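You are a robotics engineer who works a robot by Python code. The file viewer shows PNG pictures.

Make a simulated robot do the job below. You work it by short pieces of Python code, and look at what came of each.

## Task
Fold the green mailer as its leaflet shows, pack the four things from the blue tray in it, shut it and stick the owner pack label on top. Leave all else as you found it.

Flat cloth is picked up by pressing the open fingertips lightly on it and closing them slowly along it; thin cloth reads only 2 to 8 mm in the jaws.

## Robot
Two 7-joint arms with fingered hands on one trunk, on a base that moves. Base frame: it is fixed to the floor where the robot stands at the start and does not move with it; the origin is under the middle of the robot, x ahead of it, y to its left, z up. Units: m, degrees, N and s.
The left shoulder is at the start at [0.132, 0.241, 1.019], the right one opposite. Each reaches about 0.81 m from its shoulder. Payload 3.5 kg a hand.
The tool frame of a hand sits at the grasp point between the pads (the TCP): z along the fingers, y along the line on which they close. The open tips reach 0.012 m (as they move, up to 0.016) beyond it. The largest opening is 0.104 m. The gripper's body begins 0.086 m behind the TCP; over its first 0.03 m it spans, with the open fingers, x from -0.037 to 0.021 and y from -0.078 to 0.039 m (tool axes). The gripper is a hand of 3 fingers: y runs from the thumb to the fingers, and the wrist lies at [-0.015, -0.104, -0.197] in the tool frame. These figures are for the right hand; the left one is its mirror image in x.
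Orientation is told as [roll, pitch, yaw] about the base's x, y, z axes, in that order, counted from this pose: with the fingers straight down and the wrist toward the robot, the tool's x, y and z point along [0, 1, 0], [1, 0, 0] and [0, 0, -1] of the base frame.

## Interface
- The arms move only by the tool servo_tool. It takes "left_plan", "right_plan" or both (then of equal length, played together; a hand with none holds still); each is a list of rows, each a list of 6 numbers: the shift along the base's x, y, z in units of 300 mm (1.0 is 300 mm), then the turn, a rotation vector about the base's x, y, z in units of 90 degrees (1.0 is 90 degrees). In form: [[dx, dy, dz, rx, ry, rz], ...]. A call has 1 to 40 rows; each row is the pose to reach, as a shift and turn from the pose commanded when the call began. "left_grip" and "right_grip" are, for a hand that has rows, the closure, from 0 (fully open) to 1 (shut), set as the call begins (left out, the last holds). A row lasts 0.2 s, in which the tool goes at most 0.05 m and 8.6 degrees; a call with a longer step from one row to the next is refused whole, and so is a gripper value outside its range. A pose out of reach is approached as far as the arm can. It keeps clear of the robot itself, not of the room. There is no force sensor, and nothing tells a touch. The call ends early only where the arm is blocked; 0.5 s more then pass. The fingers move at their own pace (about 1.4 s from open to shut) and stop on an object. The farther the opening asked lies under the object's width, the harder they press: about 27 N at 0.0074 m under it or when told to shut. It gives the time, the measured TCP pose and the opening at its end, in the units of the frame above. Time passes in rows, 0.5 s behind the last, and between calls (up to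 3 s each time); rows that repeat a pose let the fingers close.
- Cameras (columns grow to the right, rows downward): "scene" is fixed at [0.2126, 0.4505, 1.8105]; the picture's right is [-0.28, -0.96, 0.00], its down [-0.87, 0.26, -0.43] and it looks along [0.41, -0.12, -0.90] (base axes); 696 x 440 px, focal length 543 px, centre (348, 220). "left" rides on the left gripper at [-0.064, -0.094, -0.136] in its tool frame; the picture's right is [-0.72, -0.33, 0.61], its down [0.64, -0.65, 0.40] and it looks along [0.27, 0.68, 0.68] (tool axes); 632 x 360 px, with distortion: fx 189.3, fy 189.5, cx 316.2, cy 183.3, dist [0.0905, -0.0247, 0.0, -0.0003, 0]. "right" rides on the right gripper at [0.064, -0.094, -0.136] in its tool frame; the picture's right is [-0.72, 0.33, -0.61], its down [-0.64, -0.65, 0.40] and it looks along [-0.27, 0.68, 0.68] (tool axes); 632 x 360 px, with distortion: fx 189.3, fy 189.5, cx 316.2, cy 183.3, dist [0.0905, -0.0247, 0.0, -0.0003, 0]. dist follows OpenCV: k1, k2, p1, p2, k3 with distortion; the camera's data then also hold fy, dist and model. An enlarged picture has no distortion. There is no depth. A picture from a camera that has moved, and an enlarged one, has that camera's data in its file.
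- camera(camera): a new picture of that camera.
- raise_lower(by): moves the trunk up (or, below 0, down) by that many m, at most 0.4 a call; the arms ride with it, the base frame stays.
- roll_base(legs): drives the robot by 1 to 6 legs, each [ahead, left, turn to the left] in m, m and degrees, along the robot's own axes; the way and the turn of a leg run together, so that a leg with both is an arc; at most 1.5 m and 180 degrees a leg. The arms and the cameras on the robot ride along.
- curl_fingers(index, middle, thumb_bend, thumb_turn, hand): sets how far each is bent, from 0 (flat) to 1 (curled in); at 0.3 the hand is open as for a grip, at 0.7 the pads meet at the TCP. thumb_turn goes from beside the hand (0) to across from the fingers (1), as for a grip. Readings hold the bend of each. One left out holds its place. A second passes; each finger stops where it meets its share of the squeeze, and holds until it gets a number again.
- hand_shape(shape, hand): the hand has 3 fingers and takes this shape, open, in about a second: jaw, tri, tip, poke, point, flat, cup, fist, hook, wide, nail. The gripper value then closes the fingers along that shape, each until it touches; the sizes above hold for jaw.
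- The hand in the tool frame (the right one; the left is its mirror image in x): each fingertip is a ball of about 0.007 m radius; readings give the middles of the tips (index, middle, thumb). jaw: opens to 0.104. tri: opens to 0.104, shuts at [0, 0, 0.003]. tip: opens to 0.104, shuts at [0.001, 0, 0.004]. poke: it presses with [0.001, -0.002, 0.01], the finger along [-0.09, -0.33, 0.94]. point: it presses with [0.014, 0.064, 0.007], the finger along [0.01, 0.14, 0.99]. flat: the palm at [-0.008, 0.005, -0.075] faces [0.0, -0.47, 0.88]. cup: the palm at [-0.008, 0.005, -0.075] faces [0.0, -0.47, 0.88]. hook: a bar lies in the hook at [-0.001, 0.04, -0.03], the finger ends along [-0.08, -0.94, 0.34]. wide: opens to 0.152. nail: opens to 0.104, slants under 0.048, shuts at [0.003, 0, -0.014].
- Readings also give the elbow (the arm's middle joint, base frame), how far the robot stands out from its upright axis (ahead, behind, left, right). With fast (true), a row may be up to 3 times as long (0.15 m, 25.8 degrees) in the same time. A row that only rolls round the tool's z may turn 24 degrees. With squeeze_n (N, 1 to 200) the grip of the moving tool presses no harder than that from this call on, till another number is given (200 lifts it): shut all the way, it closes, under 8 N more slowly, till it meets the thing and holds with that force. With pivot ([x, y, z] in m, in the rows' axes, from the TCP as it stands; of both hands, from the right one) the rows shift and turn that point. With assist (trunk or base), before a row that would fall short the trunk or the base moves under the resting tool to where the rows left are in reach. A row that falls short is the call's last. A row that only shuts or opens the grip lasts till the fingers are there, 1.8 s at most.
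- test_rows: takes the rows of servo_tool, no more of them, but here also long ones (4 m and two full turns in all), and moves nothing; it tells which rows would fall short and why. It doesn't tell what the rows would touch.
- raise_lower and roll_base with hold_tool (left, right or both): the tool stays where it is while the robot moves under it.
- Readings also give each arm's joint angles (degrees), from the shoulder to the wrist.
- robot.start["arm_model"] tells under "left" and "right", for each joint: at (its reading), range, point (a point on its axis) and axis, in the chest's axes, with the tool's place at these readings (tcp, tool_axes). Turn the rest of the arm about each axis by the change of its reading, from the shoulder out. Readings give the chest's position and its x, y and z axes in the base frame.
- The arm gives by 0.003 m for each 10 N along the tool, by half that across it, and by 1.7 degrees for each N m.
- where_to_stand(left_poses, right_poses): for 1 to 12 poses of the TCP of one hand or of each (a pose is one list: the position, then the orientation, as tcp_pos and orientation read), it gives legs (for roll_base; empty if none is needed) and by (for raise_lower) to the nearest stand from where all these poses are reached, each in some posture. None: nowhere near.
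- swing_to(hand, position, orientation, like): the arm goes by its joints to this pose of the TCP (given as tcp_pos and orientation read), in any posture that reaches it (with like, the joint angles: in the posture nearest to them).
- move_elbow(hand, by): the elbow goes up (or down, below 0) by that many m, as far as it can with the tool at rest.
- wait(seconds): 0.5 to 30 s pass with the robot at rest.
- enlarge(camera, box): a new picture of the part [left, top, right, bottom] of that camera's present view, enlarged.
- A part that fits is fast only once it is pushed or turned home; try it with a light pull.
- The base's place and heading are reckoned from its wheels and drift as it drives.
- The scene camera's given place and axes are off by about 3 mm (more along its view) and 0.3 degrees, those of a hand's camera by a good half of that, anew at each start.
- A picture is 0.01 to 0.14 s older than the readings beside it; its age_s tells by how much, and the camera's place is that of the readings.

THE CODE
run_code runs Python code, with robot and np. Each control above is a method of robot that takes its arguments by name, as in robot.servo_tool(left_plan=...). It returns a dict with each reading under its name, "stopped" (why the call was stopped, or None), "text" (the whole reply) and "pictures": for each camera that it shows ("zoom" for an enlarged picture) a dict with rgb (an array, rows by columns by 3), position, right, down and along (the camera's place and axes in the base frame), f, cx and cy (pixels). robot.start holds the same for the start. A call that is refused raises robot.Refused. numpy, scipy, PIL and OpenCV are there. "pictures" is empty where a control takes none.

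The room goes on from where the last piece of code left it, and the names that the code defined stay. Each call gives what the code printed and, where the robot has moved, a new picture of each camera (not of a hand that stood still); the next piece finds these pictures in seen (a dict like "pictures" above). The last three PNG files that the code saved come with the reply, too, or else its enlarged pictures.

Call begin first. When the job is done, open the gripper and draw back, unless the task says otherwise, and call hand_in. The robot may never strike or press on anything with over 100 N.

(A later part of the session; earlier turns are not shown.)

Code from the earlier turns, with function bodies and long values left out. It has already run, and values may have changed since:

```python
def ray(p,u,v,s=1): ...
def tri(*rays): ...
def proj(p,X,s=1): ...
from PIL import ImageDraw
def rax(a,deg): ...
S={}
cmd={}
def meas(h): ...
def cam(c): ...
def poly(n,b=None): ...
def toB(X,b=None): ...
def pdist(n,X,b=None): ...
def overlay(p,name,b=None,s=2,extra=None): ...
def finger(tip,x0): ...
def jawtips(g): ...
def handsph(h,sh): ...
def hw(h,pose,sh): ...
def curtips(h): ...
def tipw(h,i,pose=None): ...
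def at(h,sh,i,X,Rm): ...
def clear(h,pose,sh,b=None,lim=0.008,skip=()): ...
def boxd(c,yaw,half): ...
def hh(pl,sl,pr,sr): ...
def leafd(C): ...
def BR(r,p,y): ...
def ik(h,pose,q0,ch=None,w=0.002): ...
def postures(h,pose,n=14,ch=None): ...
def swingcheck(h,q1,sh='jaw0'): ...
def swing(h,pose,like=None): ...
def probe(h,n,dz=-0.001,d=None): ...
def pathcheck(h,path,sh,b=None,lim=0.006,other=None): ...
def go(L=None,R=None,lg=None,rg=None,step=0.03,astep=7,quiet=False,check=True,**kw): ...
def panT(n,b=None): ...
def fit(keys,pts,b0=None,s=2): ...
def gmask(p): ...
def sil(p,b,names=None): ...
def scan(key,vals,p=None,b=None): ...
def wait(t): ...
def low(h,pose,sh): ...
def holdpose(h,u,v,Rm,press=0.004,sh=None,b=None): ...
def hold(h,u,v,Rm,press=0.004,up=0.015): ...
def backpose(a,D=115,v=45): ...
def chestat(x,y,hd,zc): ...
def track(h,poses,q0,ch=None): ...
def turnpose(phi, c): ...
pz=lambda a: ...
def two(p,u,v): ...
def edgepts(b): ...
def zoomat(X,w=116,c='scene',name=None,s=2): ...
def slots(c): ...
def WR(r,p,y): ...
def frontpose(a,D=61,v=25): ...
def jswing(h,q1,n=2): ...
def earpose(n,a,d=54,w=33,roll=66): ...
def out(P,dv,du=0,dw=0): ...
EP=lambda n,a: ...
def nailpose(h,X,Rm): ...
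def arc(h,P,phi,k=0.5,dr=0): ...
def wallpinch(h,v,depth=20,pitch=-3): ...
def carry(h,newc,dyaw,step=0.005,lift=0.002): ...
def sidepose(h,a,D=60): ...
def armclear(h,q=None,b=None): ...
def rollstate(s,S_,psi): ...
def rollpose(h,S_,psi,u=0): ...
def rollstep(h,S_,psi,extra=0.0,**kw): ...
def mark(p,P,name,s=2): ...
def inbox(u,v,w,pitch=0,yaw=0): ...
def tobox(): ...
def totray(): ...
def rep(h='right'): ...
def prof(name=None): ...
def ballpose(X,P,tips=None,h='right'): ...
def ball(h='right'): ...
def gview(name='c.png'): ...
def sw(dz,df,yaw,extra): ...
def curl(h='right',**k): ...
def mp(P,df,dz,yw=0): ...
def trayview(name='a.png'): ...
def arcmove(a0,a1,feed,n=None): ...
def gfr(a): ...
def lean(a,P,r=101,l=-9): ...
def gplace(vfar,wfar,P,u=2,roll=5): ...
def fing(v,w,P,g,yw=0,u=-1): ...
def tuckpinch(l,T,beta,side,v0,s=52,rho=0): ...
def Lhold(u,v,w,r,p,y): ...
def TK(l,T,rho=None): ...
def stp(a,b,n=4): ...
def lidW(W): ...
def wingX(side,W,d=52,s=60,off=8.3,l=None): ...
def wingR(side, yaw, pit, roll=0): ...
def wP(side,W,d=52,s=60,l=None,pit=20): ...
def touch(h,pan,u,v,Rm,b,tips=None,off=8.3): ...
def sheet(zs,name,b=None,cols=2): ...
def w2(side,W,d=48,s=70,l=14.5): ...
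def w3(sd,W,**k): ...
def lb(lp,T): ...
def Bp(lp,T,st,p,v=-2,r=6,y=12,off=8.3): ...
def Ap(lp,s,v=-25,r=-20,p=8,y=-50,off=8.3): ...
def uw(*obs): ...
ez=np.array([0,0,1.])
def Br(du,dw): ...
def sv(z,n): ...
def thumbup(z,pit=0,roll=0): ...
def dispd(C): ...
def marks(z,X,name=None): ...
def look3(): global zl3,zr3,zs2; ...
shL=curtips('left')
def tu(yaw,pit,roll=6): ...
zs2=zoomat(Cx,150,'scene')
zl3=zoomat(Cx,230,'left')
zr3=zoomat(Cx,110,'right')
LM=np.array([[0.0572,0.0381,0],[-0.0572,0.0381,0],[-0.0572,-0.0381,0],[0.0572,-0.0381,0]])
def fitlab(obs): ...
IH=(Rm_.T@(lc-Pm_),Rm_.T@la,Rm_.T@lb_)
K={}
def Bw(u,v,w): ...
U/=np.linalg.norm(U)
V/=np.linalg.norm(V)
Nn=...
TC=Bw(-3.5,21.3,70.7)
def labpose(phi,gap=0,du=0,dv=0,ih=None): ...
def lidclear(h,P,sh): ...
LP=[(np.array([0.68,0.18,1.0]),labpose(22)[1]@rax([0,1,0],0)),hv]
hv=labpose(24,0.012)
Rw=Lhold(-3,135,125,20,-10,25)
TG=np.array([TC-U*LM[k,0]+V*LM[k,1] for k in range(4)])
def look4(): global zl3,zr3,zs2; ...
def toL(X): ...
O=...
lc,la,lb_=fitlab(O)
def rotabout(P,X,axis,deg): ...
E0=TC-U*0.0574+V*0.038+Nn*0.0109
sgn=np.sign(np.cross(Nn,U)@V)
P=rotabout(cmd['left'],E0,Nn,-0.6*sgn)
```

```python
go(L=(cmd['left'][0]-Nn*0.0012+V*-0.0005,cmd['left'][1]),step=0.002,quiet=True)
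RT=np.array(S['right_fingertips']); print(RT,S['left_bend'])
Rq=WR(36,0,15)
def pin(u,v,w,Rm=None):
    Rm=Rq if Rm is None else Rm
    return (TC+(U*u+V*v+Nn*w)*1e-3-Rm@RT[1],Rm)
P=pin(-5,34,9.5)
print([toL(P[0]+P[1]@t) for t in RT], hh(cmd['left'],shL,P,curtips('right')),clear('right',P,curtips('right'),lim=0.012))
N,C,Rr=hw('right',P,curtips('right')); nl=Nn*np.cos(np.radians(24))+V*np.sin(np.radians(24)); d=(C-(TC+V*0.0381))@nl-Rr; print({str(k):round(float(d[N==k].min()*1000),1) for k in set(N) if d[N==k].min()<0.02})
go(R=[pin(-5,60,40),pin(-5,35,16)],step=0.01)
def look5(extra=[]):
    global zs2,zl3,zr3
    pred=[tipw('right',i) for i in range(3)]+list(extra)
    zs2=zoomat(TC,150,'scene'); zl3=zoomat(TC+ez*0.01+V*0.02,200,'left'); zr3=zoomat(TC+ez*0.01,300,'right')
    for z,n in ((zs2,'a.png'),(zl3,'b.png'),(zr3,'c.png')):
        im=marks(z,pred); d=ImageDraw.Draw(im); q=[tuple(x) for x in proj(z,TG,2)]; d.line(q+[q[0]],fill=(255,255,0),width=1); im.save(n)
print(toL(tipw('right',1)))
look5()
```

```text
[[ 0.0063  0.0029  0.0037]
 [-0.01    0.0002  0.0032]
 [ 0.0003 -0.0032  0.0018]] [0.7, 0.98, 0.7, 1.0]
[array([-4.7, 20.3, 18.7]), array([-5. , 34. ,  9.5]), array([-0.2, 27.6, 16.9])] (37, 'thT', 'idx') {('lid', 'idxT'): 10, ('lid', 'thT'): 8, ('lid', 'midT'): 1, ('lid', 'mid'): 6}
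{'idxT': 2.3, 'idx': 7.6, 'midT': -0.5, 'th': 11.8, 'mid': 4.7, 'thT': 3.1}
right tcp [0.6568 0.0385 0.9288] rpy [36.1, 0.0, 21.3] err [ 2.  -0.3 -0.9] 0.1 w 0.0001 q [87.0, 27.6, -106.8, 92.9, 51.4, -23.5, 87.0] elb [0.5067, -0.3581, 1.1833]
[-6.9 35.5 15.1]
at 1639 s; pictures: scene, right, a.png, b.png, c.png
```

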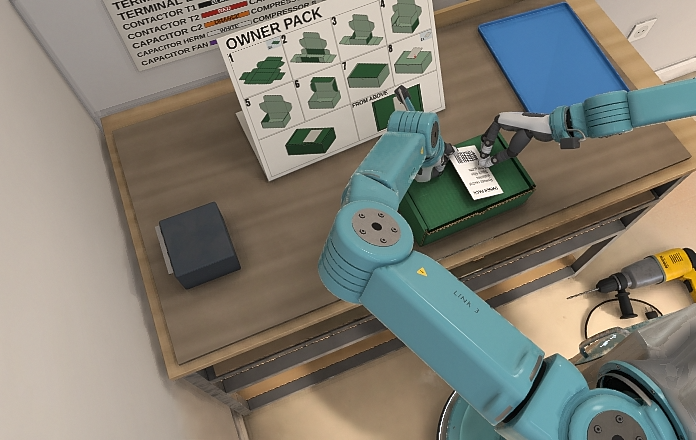

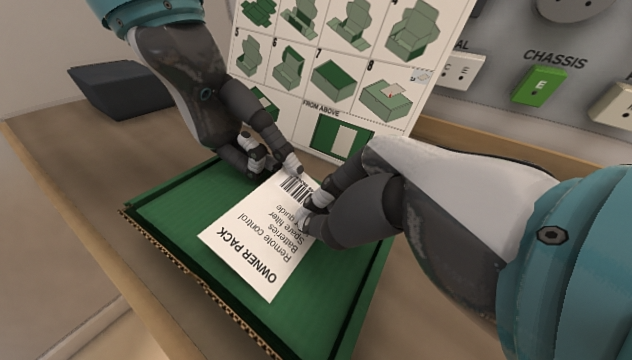

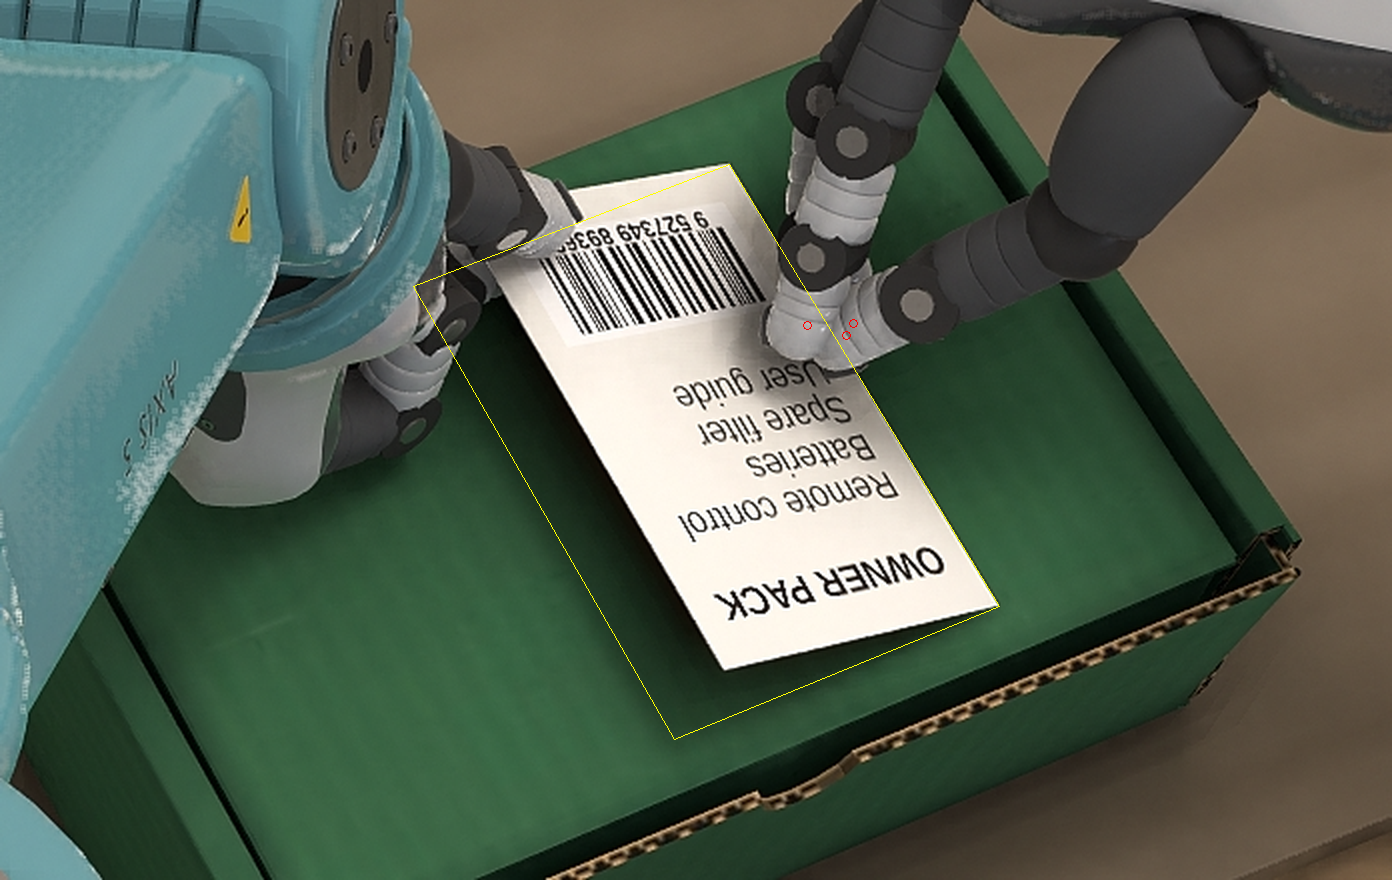

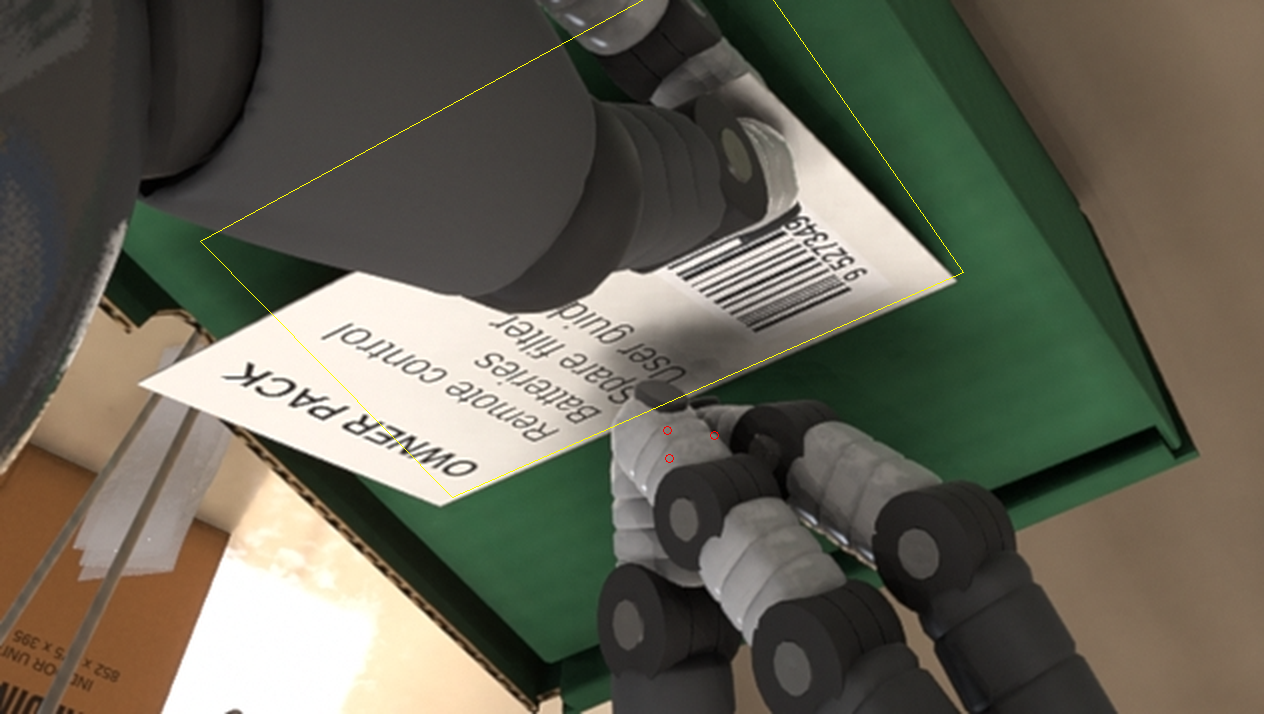

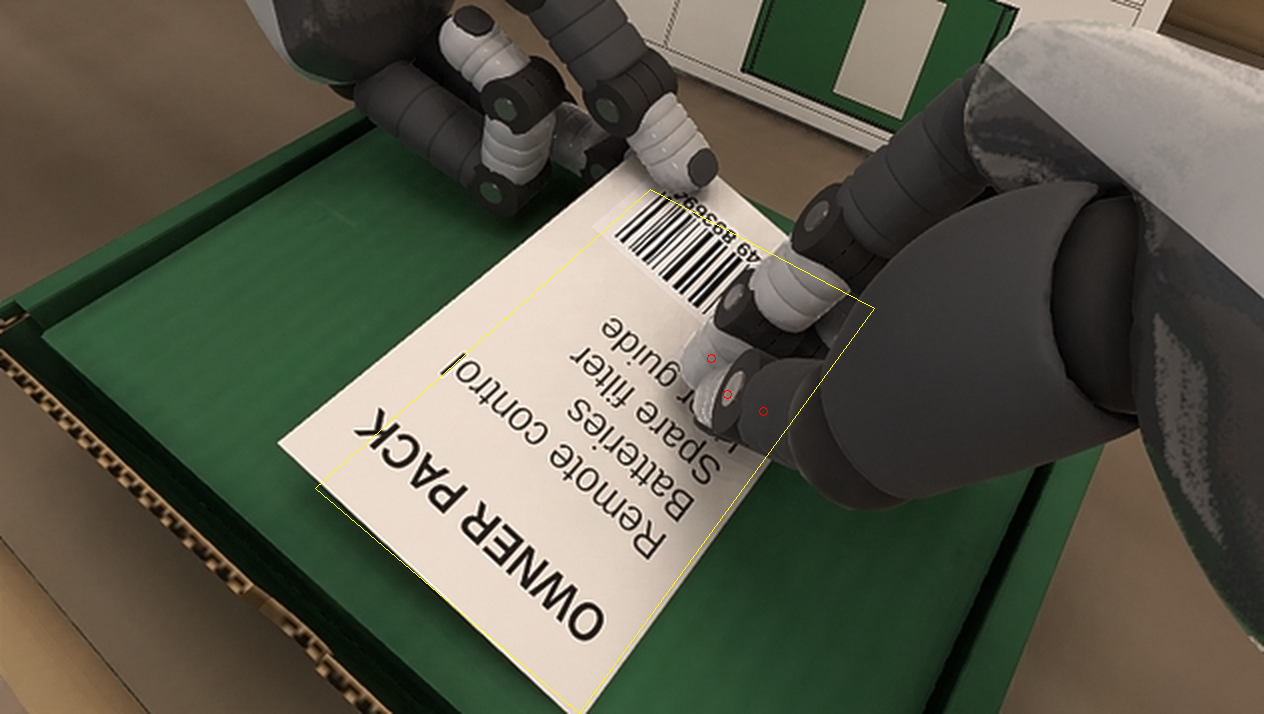

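```python
for w in (12.5,11,10,9):
    go(R=pin(-4,33.5,w),step=0.002,quiet=True)
    m=meas('right'); print(w,toL(tipw('right',1)),((m[0]-cmd['right'][0])*1000).round(1),S['right_fingertips'])
look5()
```

```text
12.5 [-6.1 34.3 13.3] [ 2.1 -0.6  0.9] [[0.0063, 0.0029, 0.0037], [-0.01, 0.0002, 0.0032], [0.0003, -0.0032, 0.0018]]
11 [-7.1 34.9 10.5] [ 3.2 -1.  -0.3] [[0.0063, 0.0029, 0.0037], [-0.01, 0.0002, 0.0032], [0.0003, -0.0032, 0.0018]]
10 [-6.6 35.3 13.1] [ 2.8 -0.7  2. ] [[0.0063, 0.0029, 0.0037], [-0.0099, -0.0002, 0.0018], [0.0003, -0.0032, 0.0018]]
9 [-6.6 35.3 13. ] [ 2.8 -0.7  2.9] [[0.0063, 0.0029, 0.0037], [-0.0099, -0.0002, 0.0018], [0.0003, -0.0032, 0.0018]]
at 1641 s; pictures: scene, right, a.png, b.png, c.png
```

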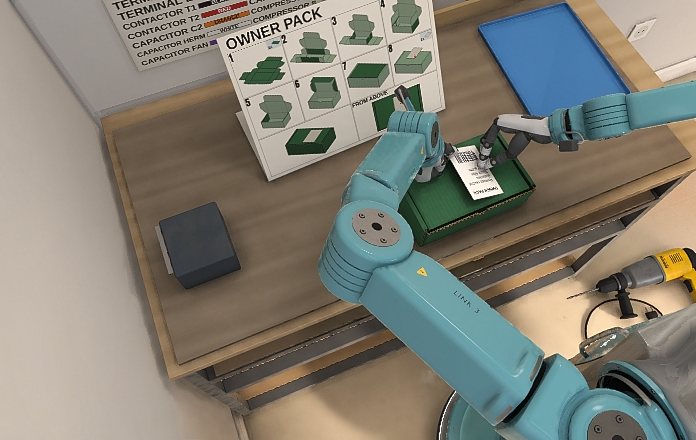

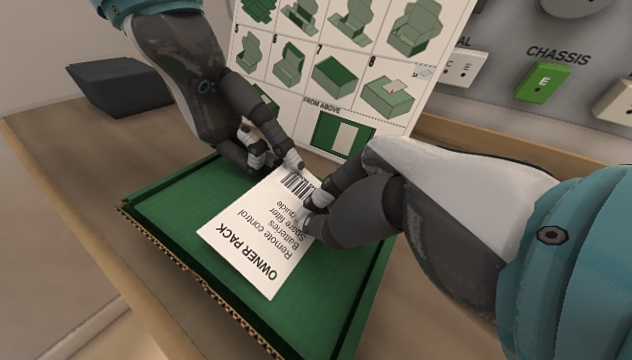

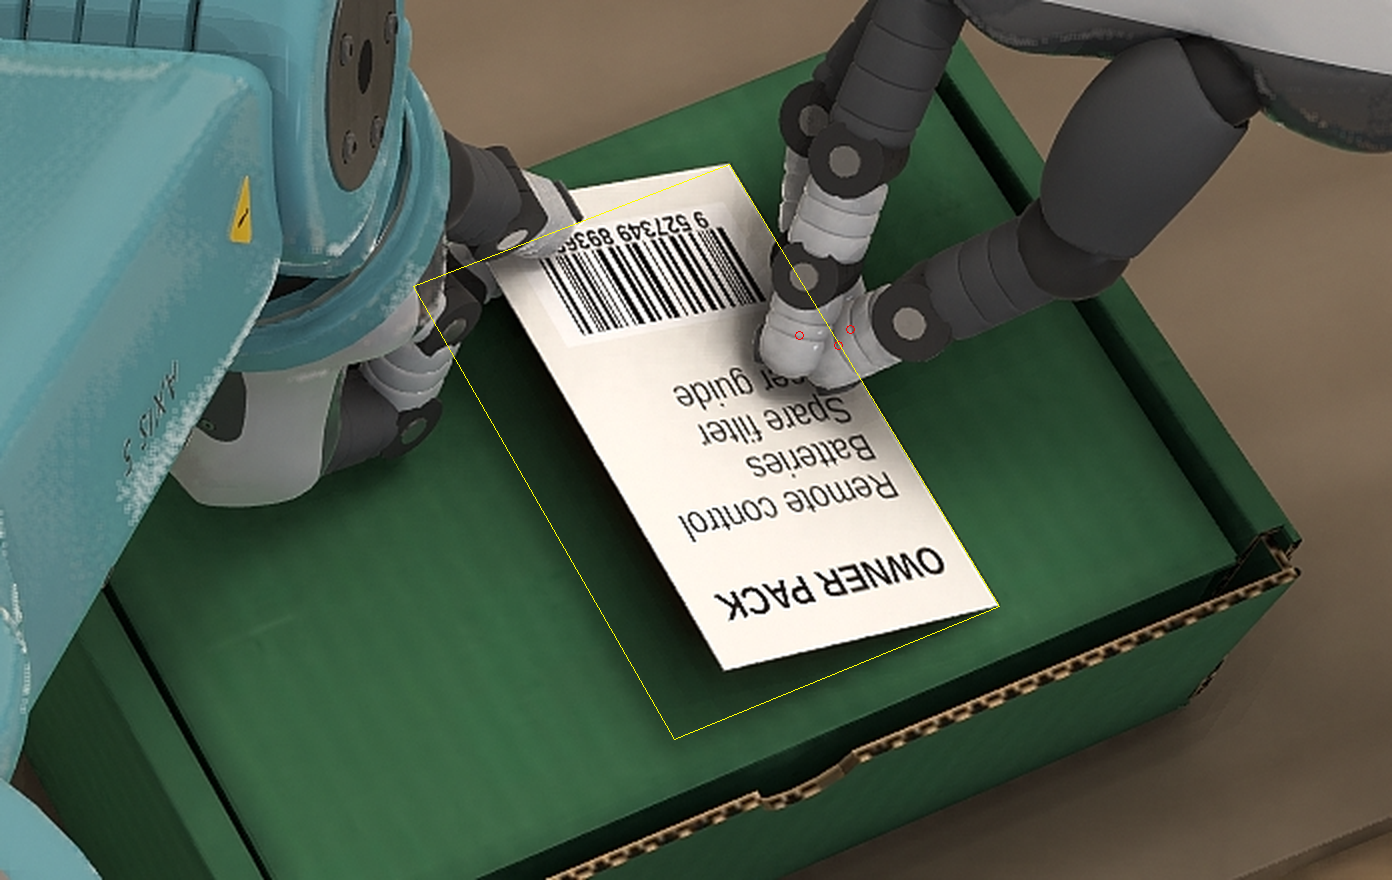

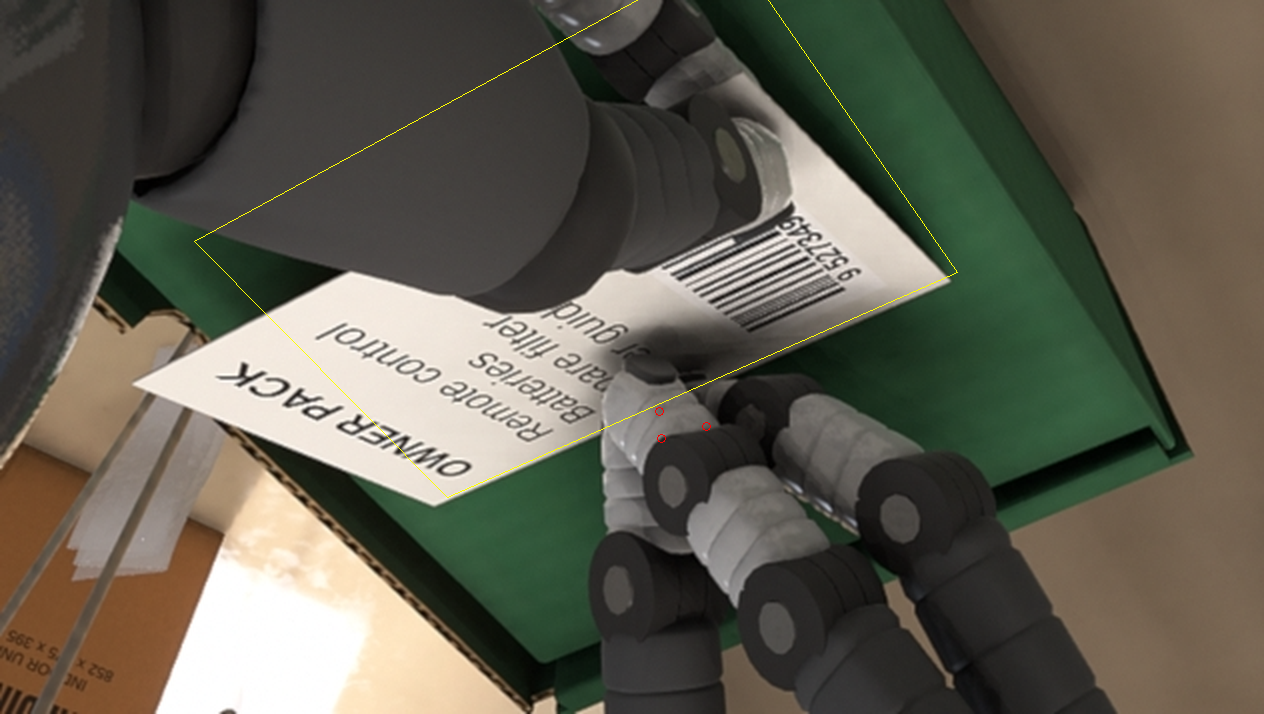

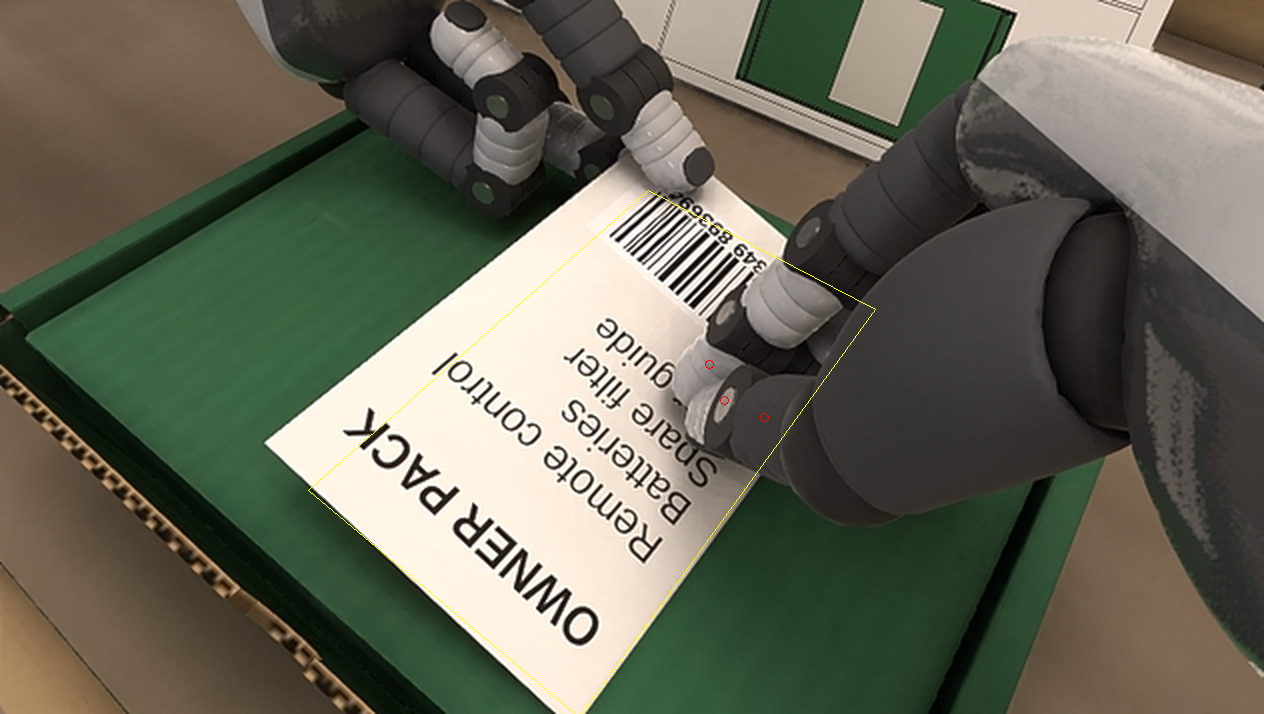

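```python
probe('right',1,-0.0008)
curl('left',thumb_bend=0.55)
print(S['left_fingertips'],S['left_bend'],toL(tipw('left',0)),toL(tipw('left',2)))
look5([tipw('left',0)])
```

```text
[0.6539 0.0402 0.9218] [ 2.7 -1.2  1.4] [ 0.1 -0.1  0.1] tipz [0.9239 0.9159 0.9219] [[0.0063, 0.0029, 0.0037], [-0.0099, -0.0002, 0.0018], [0.0003, -0.0032, 0.0018]]
[[-0.0017, 0.0046, 0.005], [0.0091, -0.0025, -0.0537], [0.0005, -0.0204, 0.0037]] [0.68, 0.98, 0.67, 1.0] [-48.1 -22.9  18.9] [-49.4 -12.1  41.5]
at 1643 s; pictures: scene, left, a.png, b.png, c.png
```

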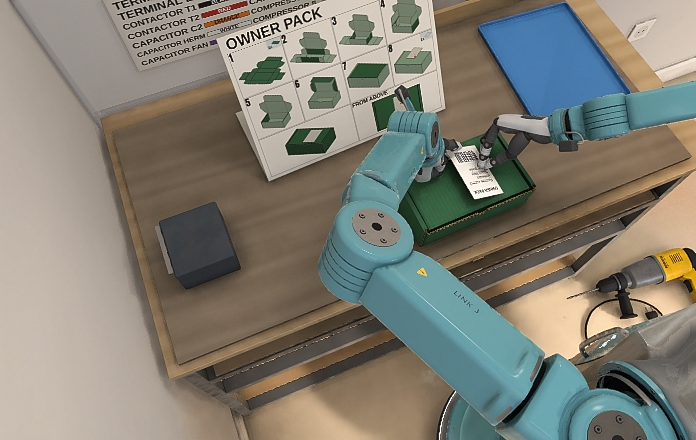

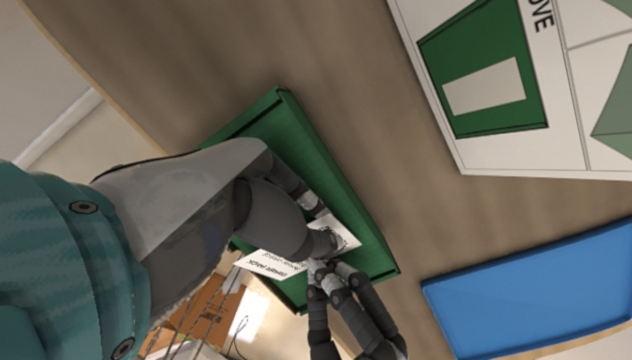

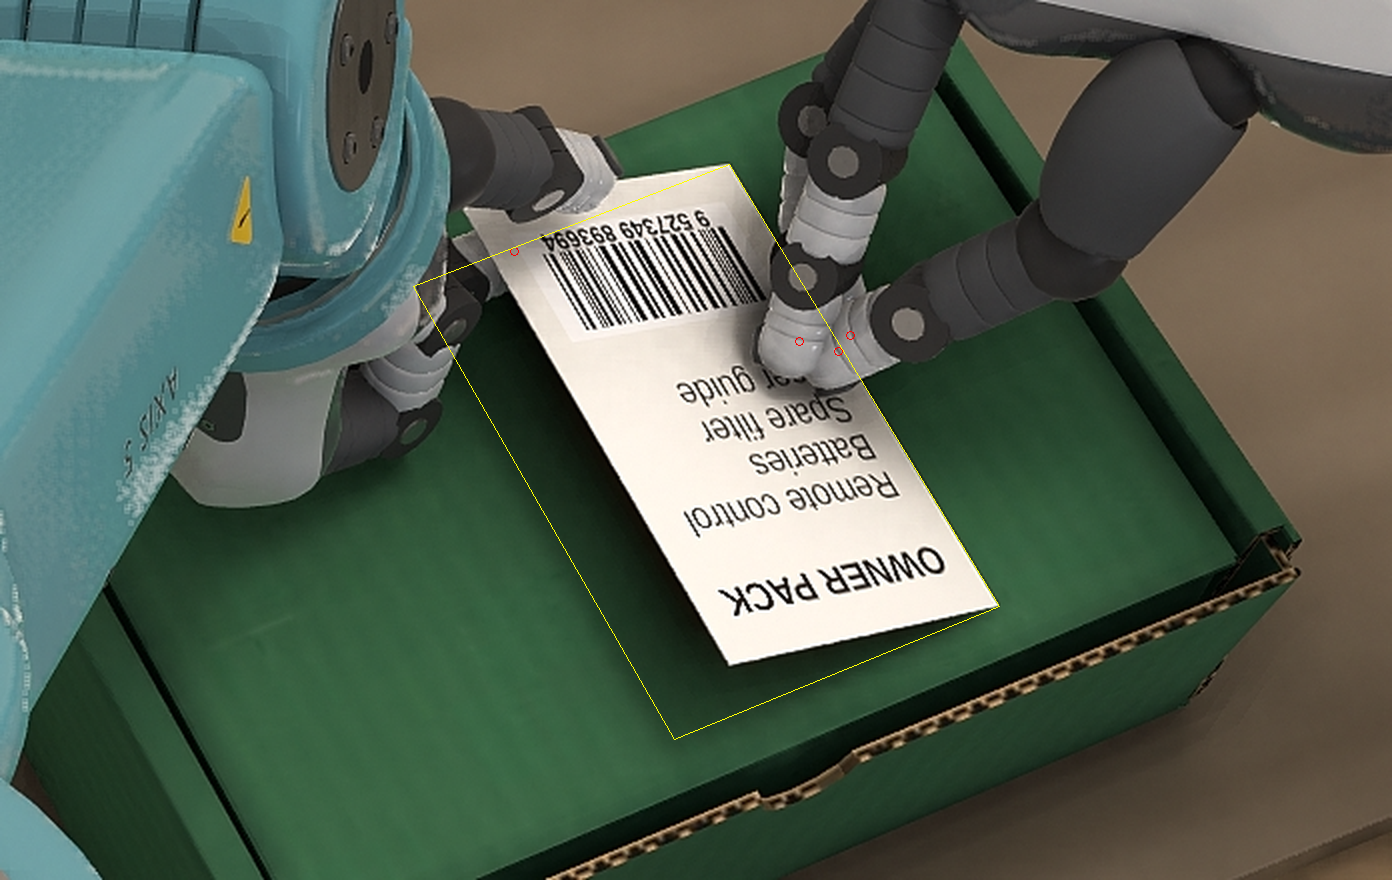

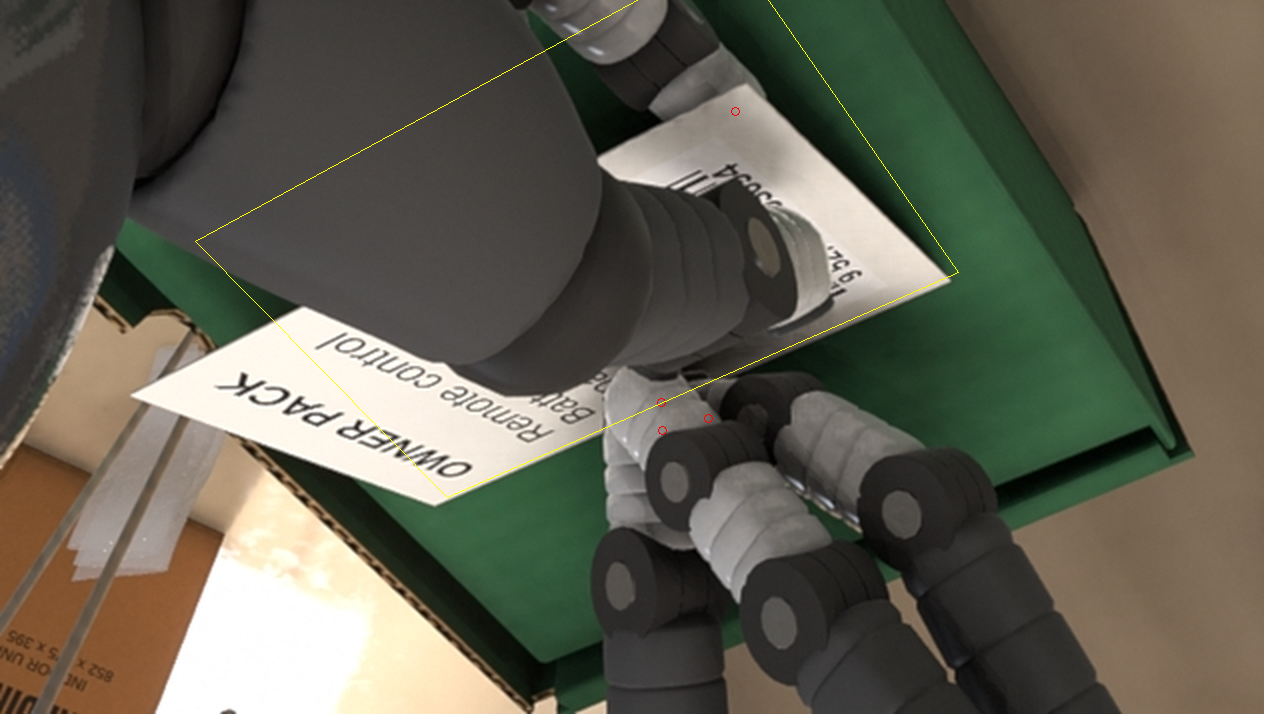

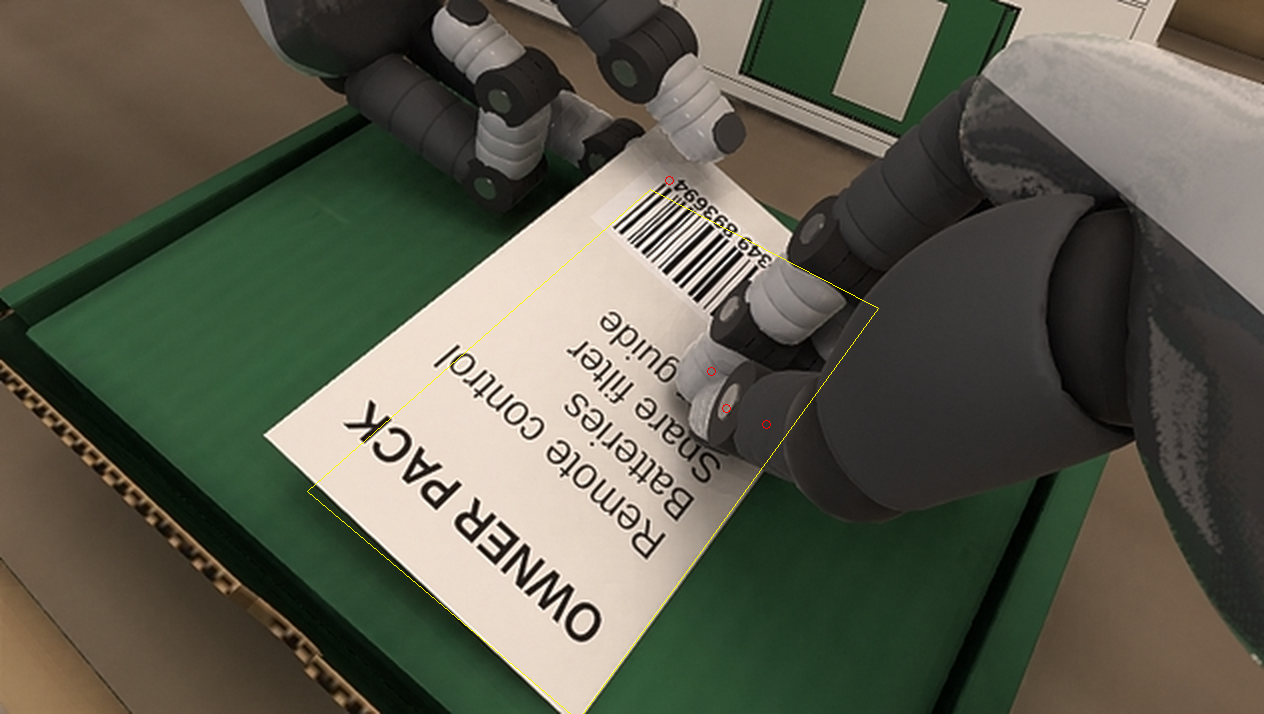

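```python
L0=cmd['left']; X0=tipw('left',0,L0); shL=curtips('left')
sg=np.sign(np.cross(U,V)@-Nn)
def Lw_(dv,dw,pit):
    P=rotabout(L0,X0,U,sg*pit); return (P[0]+V*dv*1e-3+Nn*dw*1e-3,P[1])
for q in [(0,0,0),(-4,-3,6),(-8,-6,12),(-16,-8,16),(-30,-8,16)]:
    P=Lw_(*q); print(q,lidclear('left',P,shL),toL(tipw('left',2,P)))
go(L=[Lw_(-4,-3,6),Lw_(-8,-6,12)],R=[(cmd['right'][0]-Nn*0.0004,Rq),(cmd['right'][0]-Nn*0.0008,Rq)],step=0.0015,astep=2)
look5([tipw('left',0)])
```

```text
(0, 0, 0) {'idxT': 11.3, 'idx': 9.5, 'mid': 12.8} [-50.1 -11.8  41.5]
(-4, -3, 6) {'idxT': 8.3, 'idx': 8.0, 'mid': 13.6, 'thT': 29.2} [-50.1 -13.5  37.2]
(-8, -6, 12) {'idxT': 5.3, 'idx': 6.5, 'mid': 14.3, 'thT': 24.7} [-50.1 -15.3  32.7]
(-16, -8, 16) {'idxT': 3.3, 'idx': 5.0, 'mid': 14.8, 'thT': 21.6} [-50.1 -21.9  29.6]
(-30, -8, 16) {'idxT': 3.3, 'idx': 5.0, 'mid': 14.8, 'thT': 21.6} [-50.1 -35.9  29.6]
left tcp [0.6907 0.1042 0.9282] rpy [-1.9, 50.0, 106.9] err [-0.2  0.4  1.7] 0.2 w 0.0174 q [103.9, 23.2, -123.9, 79.0, -68.9, 49.8, -31.3] elb [0.448, 0.3348, 1.2607]
right tcp [0.6575 0.0402 0.9225] rpy [36.1, 0.0, 21.3] err [ 3.5 -0.   1.5] 0.1 w 0.0001 q [85.5, 27.2, -106.6, 91.8, 50.3, -23.0, 87.0] elb [0.506, -0.3577, 1.1768]
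at 1644 s; pictures: scene, left, a.png, b.png, c.png
```

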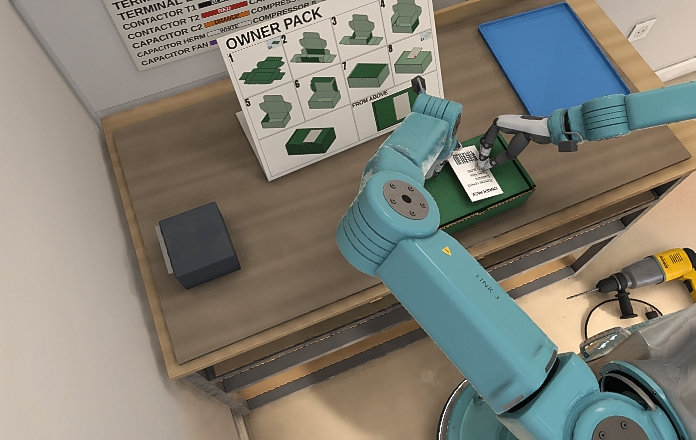

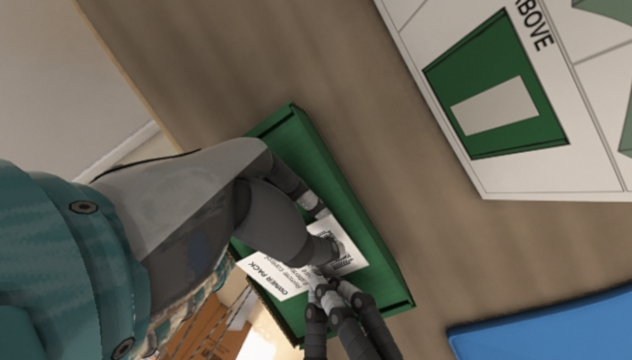

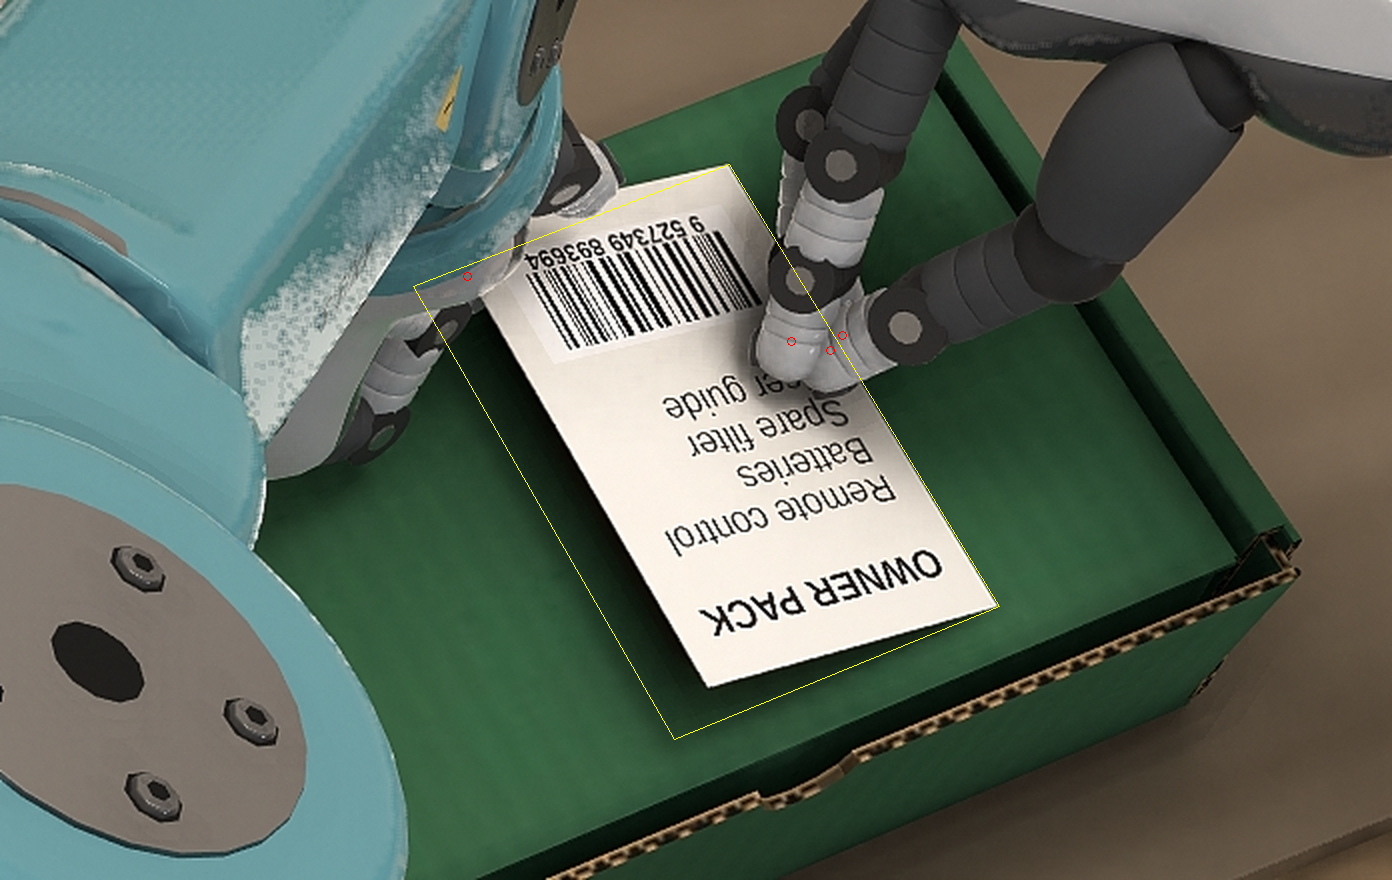

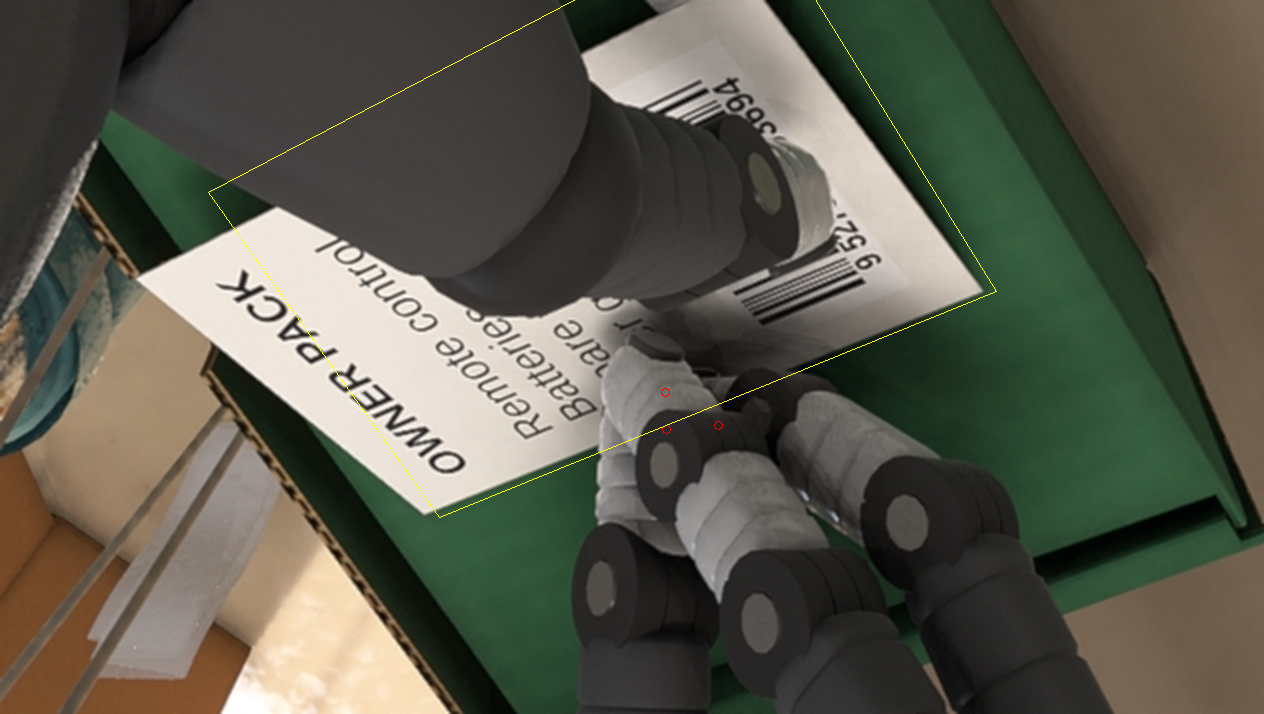

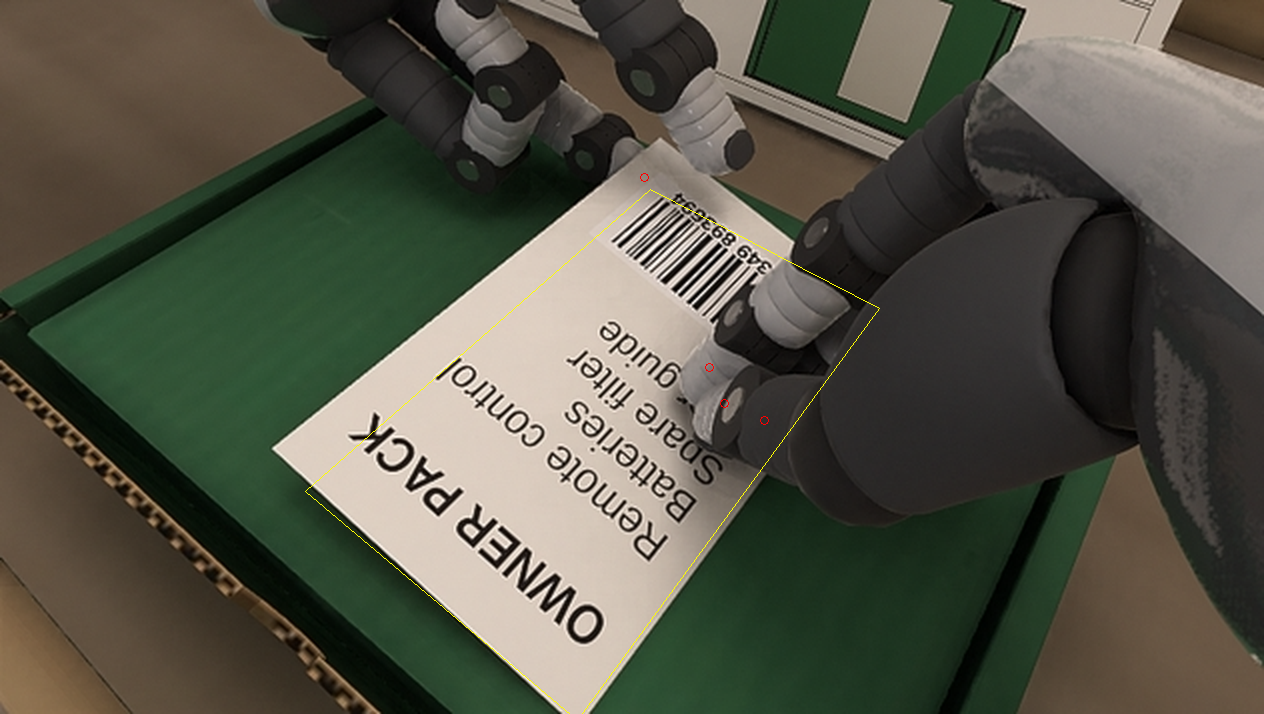

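```python
r0=cmd['right'][0]
go(L=[Lw_(-16,-8,15),Lw_(-28,-8,15),Lw_(-36,0,15)],R=[(r0-Nn*0.0007,Rq),(r0-Nn*0.0018,Rq),(r0-Nn*0.002,Rq)],step=0.0015,astep=2)
go(L=(Lw_(-120,70,0)[0],Lw_(-120,70,0)[1]),step=0.015)
look5()
```

```text
left tcp [0.6866 0.1313 0.9322] rpy [-2.3, 47.1, 106.6] err [-0.7  0.1 -0.3] 0.2 w 0.0193 q [105.8, 25.5, -125.0, 80.4, -69.8, 52.4, -32.0] elb [0.4418, 0.3427, 1.2662]
right tcp [0.6577 0.0406 0.9221] rpy [36.1, -0.1, 21.3] err [3.7 0.4 3.1] 0.2 w 0.0001 q [85.4, 27.1, -106.5, 91.6, 50.2, -22.9, 87.0] elb [0.5057, -0.3594, 1.1748]
left tcp [0.6747 0.2161 1.0016] rpy [3.2, 61.6, 110.9] err [ 0.6  0.1 -0.5] 0.3 w 0.0193 q [106.6, 46.4, -117.1, 82.9, -58.1, 56.9, -53.8] elb [0.3776, 0.4301, 1.2713]
at 1651 s; pictures: scene, left, a.png, b.png, c.png
```

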